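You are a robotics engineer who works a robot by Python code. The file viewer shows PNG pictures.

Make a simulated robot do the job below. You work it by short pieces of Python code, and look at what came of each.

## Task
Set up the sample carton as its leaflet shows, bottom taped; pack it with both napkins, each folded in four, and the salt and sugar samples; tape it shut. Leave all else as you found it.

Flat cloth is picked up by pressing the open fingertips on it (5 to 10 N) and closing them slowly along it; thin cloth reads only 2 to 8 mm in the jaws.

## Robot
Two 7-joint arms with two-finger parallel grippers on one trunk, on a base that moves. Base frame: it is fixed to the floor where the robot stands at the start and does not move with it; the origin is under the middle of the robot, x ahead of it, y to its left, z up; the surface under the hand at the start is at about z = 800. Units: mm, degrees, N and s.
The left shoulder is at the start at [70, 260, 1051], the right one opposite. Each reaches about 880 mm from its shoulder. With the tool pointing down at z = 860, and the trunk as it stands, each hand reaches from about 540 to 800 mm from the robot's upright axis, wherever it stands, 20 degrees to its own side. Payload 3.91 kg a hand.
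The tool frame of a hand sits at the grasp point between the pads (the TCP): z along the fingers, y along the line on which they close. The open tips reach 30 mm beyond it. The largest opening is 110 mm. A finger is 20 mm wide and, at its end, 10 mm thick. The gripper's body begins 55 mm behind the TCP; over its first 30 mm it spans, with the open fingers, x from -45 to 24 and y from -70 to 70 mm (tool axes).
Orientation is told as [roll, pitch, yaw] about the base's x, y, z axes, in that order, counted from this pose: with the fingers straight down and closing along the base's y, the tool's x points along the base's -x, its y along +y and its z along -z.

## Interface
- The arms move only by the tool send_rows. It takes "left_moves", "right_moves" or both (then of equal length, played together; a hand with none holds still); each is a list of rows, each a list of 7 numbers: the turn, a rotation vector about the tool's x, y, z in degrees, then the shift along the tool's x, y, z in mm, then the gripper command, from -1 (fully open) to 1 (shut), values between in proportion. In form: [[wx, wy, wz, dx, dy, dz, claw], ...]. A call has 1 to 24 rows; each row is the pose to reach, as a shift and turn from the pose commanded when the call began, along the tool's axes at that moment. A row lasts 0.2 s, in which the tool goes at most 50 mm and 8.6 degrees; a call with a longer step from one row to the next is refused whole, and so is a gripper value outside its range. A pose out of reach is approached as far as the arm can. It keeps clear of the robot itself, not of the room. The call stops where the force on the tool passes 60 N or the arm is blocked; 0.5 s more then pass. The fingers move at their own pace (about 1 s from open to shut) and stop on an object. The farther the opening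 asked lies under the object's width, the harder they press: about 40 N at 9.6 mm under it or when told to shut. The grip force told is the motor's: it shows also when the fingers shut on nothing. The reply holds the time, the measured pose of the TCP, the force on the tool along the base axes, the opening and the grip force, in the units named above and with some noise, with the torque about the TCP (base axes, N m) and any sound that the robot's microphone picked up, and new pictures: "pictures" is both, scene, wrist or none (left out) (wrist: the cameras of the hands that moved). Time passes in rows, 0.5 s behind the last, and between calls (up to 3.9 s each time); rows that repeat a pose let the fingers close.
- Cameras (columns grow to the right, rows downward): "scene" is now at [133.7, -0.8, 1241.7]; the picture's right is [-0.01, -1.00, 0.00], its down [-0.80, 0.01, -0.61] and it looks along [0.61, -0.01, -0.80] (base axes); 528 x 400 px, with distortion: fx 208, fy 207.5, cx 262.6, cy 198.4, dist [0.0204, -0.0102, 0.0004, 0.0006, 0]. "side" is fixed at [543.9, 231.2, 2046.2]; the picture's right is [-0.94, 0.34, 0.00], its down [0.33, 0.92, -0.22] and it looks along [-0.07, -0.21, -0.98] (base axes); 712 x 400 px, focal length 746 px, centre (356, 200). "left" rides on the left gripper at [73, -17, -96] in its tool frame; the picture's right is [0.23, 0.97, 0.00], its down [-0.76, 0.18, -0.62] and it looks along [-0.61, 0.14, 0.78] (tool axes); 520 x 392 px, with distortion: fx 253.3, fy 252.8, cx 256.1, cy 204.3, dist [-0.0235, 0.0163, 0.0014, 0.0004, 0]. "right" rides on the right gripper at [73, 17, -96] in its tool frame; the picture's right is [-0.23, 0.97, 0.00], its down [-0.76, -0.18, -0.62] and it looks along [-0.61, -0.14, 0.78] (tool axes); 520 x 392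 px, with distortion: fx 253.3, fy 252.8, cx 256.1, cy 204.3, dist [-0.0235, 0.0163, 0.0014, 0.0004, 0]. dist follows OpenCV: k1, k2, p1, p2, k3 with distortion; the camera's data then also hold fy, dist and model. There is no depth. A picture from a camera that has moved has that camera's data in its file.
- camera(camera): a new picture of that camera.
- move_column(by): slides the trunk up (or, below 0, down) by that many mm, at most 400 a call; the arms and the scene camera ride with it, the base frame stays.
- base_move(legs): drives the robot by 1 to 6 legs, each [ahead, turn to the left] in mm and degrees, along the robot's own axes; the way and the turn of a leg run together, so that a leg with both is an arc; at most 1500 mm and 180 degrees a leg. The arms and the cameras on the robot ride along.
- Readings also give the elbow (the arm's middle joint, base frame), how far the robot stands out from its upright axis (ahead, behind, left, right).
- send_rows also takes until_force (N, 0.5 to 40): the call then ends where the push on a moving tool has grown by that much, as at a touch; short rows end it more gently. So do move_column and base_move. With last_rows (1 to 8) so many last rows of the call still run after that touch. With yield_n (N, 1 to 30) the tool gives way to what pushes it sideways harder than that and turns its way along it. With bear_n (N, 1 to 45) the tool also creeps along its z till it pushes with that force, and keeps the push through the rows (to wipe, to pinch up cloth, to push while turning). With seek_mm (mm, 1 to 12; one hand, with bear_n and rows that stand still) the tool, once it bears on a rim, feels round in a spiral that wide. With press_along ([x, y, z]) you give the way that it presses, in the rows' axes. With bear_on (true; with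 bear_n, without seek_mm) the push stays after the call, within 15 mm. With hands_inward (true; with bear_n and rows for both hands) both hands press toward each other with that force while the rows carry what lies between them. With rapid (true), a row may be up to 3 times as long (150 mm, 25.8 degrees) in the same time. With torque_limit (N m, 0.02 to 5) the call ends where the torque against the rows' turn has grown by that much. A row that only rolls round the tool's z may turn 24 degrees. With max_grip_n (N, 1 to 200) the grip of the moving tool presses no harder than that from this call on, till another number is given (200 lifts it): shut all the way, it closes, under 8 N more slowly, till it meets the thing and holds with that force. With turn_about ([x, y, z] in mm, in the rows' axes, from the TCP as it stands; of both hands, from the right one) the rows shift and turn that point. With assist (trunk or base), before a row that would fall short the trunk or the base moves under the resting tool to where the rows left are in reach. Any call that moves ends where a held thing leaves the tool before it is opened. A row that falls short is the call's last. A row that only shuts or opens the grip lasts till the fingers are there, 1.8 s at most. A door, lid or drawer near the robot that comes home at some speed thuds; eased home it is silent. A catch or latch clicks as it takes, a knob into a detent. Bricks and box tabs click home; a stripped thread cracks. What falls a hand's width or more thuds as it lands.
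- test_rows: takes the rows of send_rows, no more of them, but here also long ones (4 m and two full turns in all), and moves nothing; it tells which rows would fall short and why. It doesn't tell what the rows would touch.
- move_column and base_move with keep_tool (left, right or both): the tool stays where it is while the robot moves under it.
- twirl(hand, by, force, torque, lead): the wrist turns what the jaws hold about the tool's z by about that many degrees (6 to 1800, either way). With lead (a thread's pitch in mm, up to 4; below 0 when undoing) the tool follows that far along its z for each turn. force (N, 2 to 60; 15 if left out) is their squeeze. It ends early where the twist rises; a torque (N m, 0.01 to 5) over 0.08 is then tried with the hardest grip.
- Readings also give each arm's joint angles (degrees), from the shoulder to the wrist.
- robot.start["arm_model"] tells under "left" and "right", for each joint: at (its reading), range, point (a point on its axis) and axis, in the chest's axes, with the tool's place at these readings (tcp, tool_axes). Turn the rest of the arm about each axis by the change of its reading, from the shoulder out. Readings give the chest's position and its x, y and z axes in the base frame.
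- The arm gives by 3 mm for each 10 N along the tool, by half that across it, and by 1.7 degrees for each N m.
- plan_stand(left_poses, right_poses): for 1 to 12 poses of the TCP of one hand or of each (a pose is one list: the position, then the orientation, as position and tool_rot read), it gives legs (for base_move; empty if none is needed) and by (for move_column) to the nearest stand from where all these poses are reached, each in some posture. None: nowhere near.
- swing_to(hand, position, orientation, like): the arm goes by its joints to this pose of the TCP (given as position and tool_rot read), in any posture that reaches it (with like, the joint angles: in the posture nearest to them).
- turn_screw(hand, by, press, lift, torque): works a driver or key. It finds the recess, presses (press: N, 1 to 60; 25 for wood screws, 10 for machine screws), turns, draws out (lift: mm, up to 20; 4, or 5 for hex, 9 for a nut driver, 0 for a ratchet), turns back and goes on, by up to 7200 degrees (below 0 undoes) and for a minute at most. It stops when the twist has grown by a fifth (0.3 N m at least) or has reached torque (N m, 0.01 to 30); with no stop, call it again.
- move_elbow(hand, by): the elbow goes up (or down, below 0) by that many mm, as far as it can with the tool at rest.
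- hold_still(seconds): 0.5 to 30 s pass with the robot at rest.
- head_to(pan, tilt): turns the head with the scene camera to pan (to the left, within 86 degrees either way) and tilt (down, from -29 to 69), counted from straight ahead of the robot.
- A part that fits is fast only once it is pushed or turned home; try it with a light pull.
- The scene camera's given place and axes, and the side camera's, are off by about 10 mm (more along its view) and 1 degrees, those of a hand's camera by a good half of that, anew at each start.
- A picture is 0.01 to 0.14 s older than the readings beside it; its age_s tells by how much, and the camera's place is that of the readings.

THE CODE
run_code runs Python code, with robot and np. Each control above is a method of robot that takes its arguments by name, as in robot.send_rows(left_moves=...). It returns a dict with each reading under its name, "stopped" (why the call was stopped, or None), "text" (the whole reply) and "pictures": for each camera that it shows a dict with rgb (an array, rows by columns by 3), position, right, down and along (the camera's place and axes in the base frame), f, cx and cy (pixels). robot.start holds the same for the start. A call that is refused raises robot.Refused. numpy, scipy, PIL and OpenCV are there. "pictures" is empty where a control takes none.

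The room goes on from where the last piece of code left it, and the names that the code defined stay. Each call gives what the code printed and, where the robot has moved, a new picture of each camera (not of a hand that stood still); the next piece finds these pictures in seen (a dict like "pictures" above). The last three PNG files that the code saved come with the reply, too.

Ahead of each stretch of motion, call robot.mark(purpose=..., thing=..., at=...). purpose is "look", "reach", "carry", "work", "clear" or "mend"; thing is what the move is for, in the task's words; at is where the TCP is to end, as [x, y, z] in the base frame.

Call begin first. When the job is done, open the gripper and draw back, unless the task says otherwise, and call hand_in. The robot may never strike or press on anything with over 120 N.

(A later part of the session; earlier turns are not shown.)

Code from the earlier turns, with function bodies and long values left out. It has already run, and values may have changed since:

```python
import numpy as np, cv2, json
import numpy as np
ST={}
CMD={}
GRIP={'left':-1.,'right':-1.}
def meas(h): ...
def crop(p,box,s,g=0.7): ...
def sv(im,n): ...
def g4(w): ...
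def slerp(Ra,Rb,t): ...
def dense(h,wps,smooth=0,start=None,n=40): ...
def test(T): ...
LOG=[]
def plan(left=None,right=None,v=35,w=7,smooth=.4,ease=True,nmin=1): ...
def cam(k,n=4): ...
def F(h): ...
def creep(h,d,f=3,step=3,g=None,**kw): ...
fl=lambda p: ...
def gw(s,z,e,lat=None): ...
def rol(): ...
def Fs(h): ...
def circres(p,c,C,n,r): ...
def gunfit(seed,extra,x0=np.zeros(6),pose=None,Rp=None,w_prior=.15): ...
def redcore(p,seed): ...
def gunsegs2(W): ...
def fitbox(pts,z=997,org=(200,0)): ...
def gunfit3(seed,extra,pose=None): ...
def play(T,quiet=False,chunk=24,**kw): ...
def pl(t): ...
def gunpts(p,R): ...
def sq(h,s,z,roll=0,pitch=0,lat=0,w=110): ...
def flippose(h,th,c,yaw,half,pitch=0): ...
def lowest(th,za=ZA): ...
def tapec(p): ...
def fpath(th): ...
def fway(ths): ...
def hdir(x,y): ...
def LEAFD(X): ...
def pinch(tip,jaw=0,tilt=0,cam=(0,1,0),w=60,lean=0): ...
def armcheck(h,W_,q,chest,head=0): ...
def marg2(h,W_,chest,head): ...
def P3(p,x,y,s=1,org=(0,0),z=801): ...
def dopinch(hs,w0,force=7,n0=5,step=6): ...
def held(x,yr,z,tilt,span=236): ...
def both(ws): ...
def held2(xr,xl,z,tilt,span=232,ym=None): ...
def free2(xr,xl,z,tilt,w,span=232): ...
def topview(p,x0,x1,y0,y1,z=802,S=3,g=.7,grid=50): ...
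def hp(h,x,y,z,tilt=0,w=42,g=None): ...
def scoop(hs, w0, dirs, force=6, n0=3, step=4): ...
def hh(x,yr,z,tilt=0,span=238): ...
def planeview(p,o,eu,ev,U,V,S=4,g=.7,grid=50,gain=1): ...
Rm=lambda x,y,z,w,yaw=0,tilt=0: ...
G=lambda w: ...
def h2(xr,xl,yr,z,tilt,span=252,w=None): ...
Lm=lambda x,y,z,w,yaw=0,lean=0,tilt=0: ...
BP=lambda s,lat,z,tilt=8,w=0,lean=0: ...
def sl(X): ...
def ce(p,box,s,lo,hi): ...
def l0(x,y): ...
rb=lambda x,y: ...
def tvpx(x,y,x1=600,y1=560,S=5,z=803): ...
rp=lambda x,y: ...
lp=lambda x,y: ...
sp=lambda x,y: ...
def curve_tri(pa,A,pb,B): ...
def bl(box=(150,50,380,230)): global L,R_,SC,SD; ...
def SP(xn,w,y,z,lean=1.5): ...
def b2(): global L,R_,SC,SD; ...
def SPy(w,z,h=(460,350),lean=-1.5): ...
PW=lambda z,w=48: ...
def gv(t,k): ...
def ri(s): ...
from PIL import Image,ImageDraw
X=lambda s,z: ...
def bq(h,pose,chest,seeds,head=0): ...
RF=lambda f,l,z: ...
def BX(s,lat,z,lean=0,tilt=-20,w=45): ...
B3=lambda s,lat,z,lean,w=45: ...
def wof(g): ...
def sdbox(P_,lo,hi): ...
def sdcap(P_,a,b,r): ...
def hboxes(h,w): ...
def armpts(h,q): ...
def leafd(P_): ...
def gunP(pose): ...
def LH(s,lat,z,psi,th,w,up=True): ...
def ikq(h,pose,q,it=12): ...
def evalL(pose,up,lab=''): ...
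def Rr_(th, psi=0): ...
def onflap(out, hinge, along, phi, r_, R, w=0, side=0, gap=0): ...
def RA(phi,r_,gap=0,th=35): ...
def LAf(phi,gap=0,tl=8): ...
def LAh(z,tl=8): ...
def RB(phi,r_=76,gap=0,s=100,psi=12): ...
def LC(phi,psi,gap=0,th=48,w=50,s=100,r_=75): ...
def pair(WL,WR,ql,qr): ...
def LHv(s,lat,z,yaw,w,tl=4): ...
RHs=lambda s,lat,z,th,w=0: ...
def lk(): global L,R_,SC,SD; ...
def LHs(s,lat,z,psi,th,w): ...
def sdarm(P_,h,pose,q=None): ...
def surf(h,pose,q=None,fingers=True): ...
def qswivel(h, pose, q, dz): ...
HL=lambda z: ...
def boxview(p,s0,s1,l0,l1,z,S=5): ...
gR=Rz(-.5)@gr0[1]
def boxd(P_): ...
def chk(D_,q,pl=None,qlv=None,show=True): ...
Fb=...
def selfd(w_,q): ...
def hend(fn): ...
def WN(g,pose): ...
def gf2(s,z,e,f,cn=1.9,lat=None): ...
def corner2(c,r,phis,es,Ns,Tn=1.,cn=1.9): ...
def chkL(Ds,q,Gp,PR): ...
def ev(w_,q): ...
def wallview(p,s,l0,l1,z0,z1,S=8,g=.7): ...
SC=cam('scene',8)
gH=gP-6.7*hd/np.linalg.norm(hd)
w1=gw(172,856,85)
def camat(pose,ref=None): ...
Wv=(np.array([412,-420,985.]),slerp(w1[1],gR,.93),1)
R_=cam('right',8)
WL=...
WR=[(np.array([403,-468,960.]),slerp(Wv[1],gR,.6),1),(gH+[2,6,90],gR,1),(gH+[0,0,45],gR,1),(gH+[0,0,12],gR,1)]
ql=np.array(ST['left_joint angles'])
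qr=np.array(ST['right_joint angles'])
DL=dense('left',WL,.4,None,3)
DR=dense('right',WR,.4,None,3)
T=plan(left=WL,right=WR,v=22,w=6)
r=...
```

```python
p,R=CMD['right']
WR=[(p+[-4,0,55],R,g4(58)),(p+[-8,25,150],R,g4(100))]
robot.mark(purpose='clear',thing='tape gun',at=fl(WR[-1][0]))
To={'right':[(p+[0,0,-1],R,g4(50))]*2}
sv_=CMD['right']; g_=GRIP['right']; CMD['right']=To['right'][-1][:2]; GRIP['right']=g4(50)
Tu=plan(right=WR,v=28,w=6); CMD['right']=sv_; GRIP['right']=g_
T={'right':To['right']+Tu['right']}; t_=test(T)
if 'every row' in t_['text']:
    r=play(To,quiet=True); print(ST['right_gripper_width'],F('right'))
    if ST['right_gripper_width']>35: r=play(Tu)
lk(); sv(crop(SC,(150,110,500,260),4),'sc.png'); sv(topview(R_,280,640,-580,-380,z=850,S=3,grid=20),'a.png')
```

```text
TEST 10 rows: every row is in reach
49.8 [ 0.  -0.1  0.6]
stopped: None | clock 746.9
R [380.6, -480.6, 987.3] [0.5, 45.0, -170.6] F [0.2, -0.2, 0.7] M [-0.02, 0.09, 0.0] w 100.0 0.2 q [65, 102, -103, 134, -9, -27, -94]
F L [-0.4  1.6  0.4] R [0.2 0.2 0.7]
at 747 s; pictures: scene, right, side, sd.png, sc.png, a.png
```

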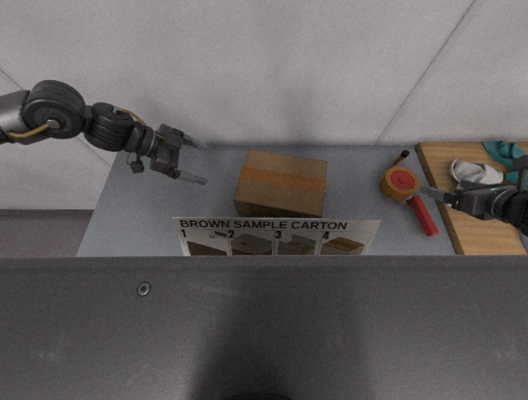

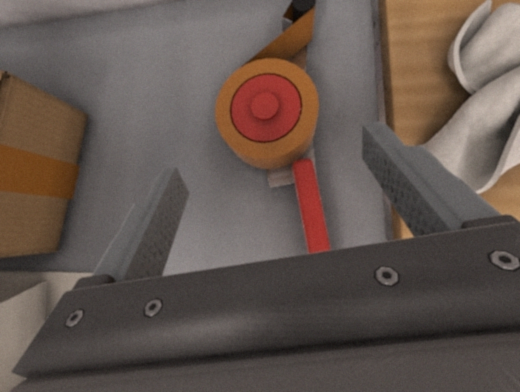

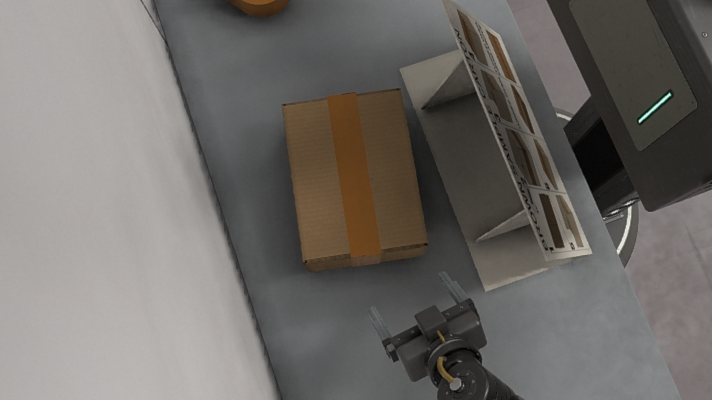

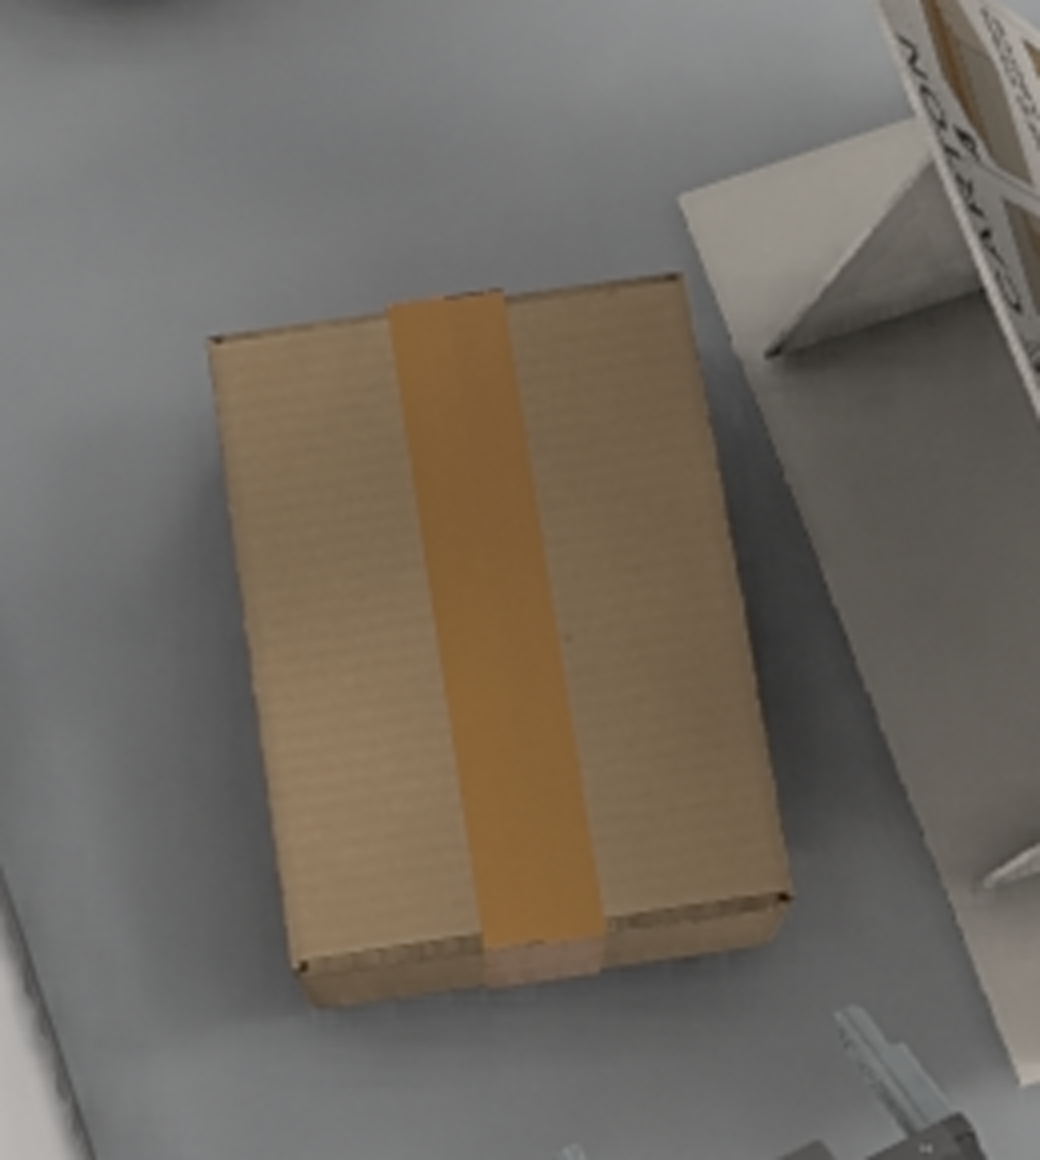

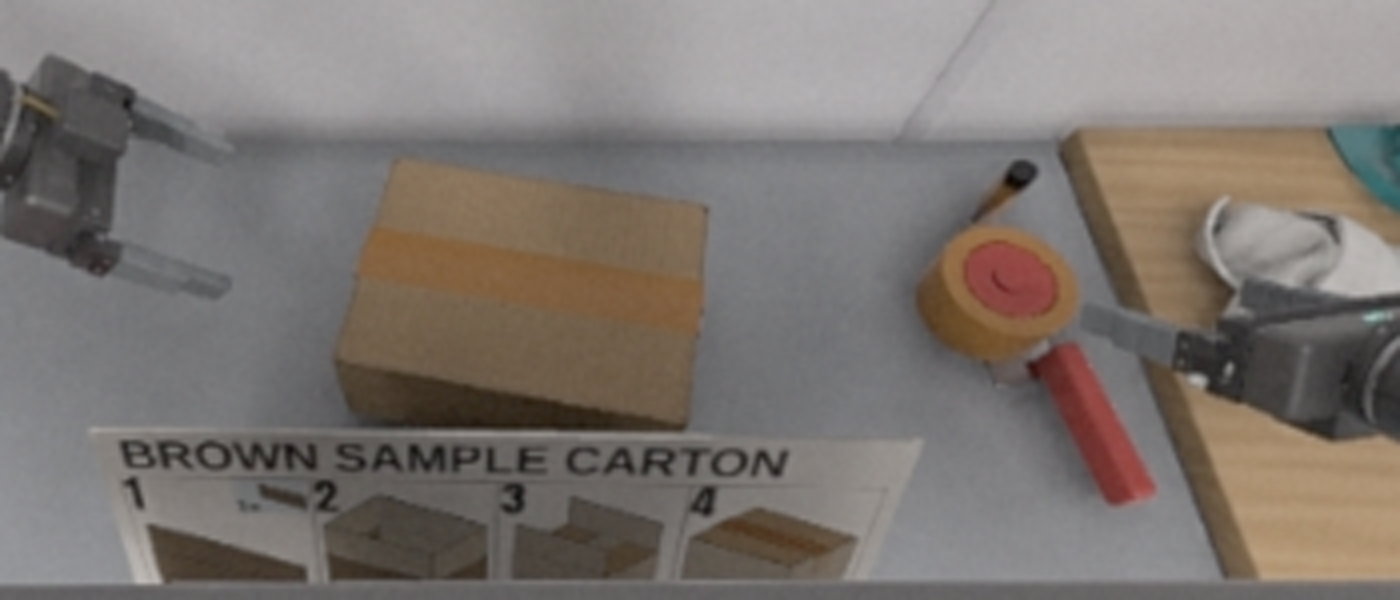

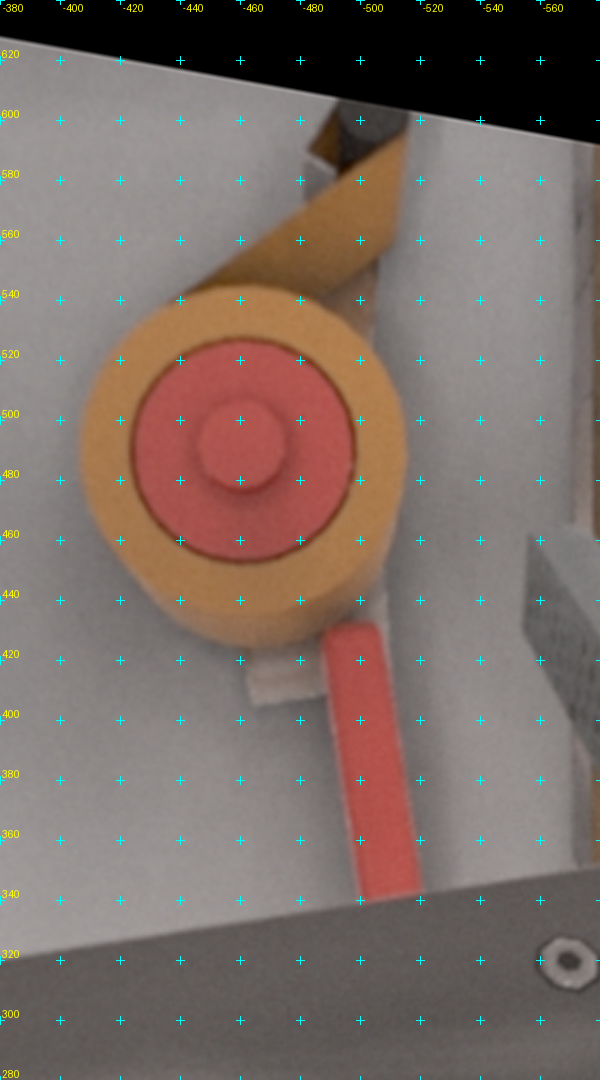

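```python
a=np.array(Image.open('pics/000_side.png').convert('RGB')); b=robot.camera(camera='side')['pictures']['side']['rgb']
im=np.vstack([a,np.asarray(b).astype(np.uint8)]); sv(cv2.resize(im,None,fx=1.7,fy=1.7,interpolation=cv2.INTER_CUBIC),'a.png')
a=np.array(Image.open('pics/000_scene.png').convert('RGB')); b=robot.camera(camera='scene')['pictures']['scene']['rgb']
im=np.vstack([a,np.asarray(b).astype(np.uint8)]); sv(cv2.resize(im,None,fx=1.8,fy=1.8,interpolation=cv2.INTER_CUBIC),'b.png')
L=cam('left',6); sv(crop(L,(130,0,390,220),4)[::-1,::-1].copy(),'l.png')
print([l for l in LOG[-1].split('\n') if 'stops' in l or 'width' in l])
```

```text
['left_gripper_width: 100.3', 'right_gripper_width: 100.0', 'stops so far: 1, the hardest at 67 N']
at 747 s; pictures: a.png, b.png, l.png
```

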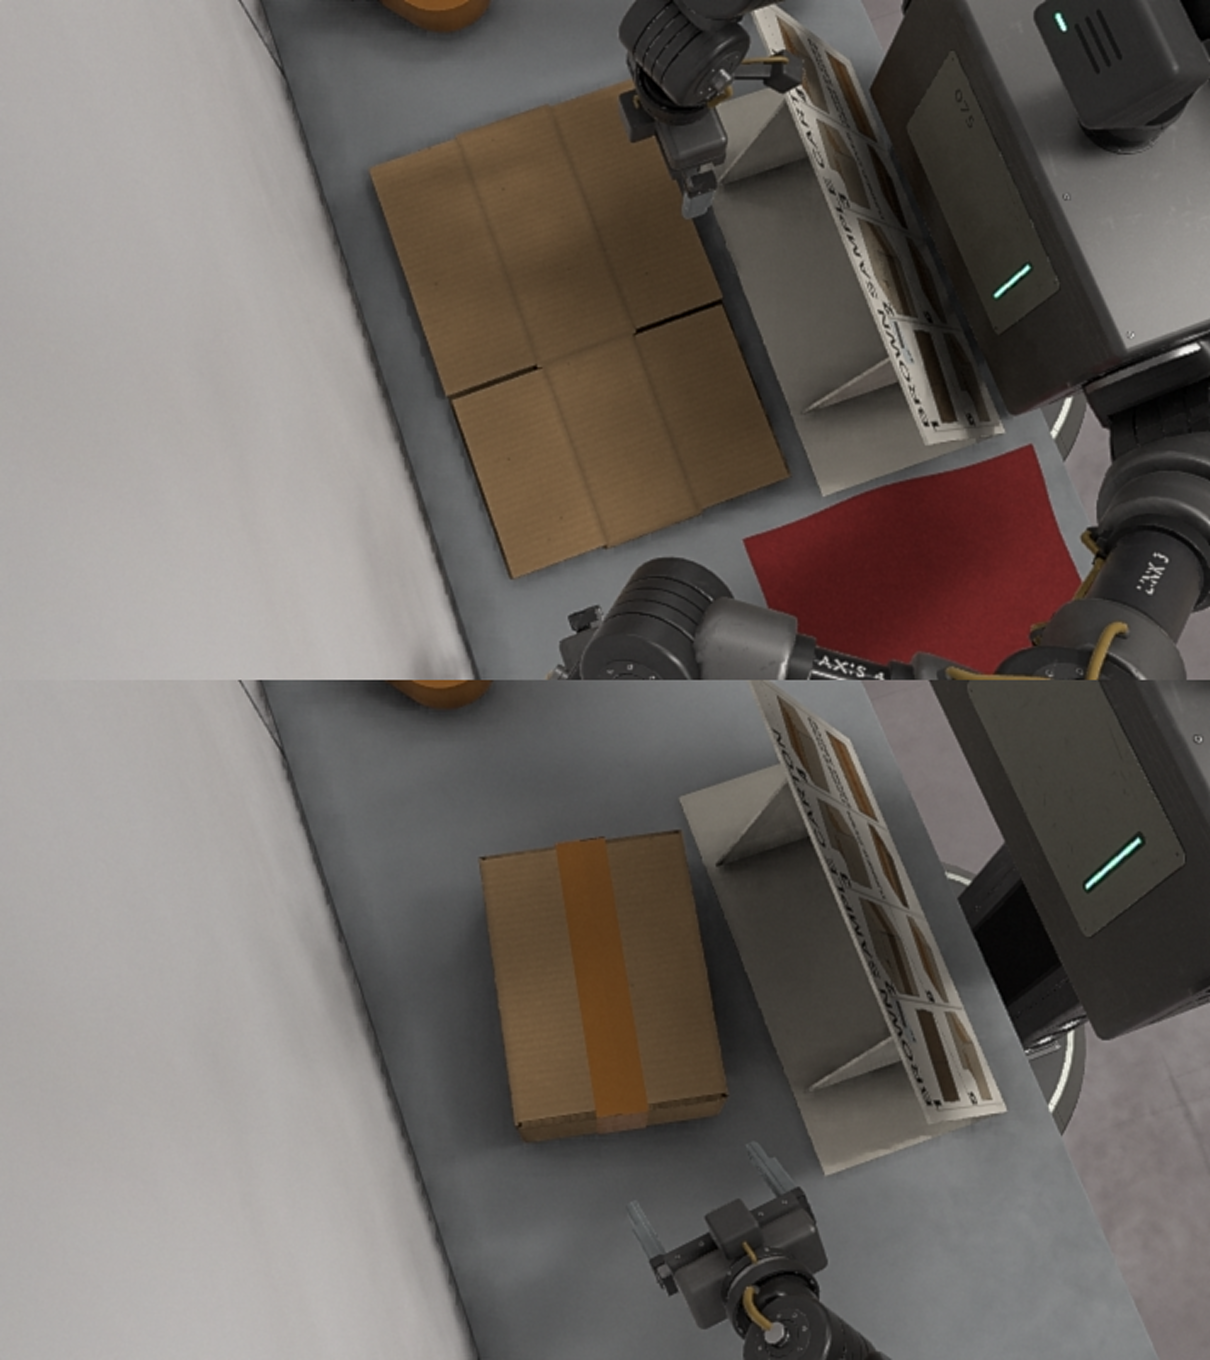

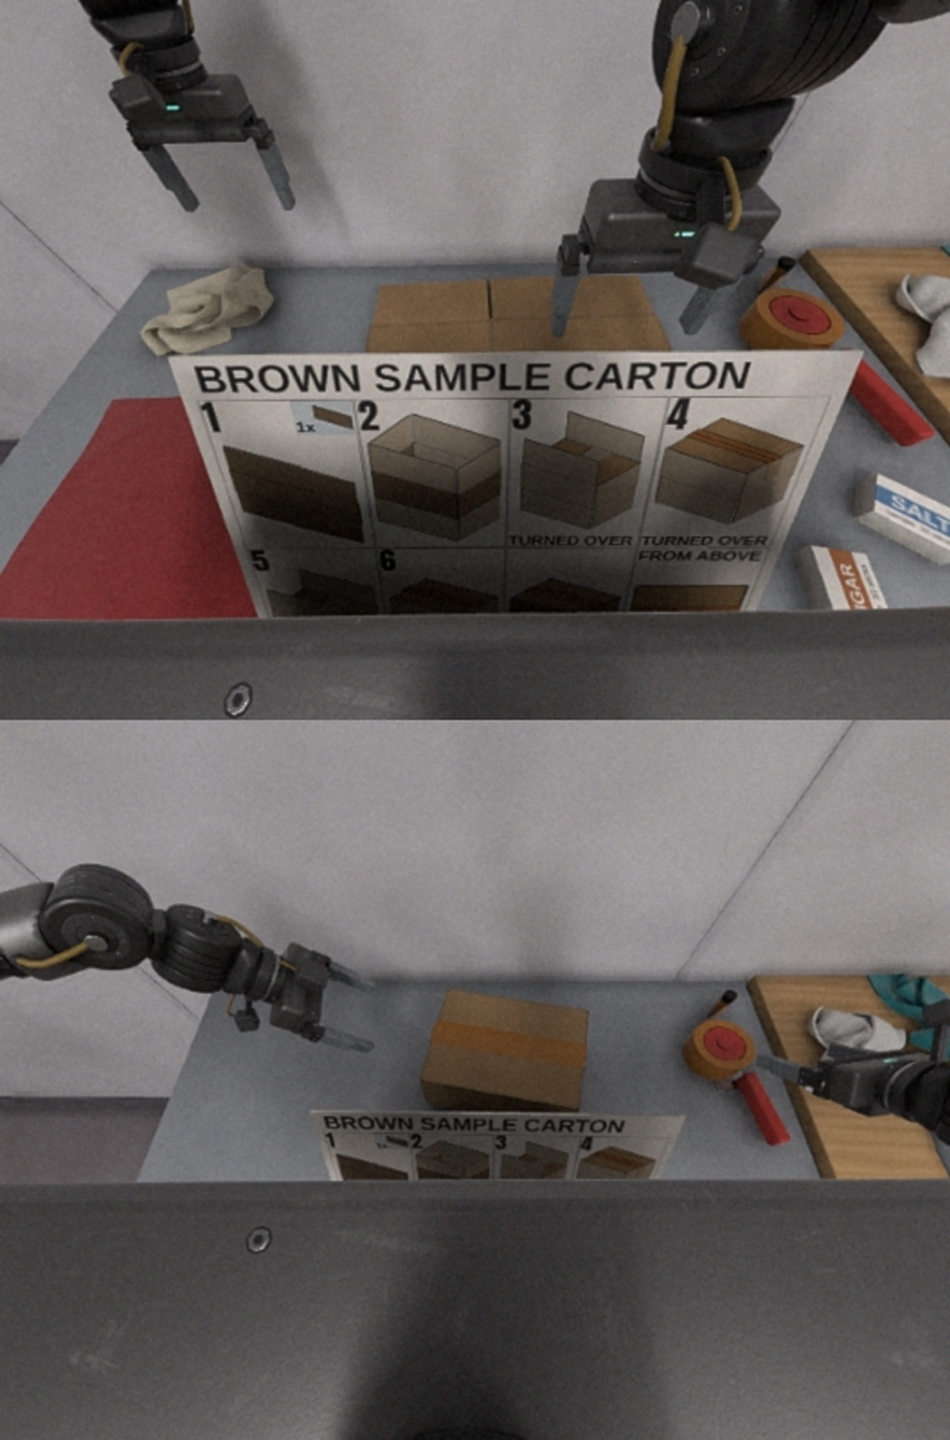

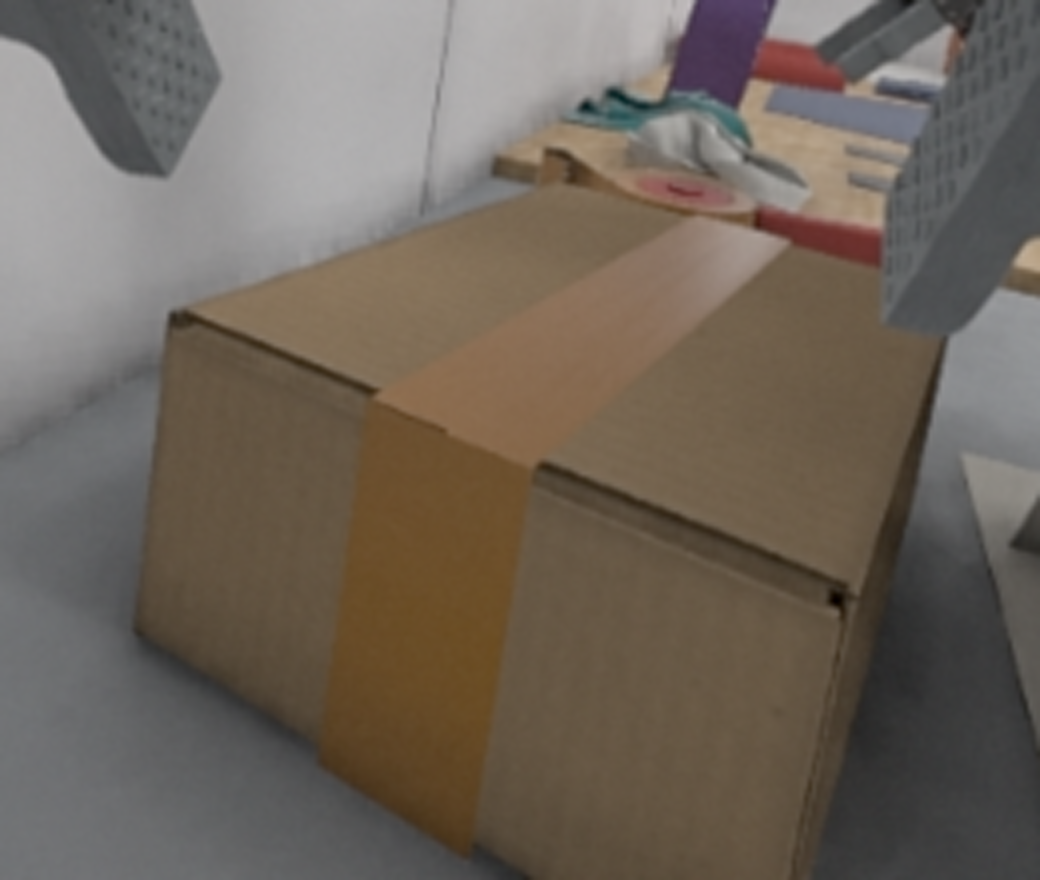

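Request:
hand_in()

```text
Handed in.
```

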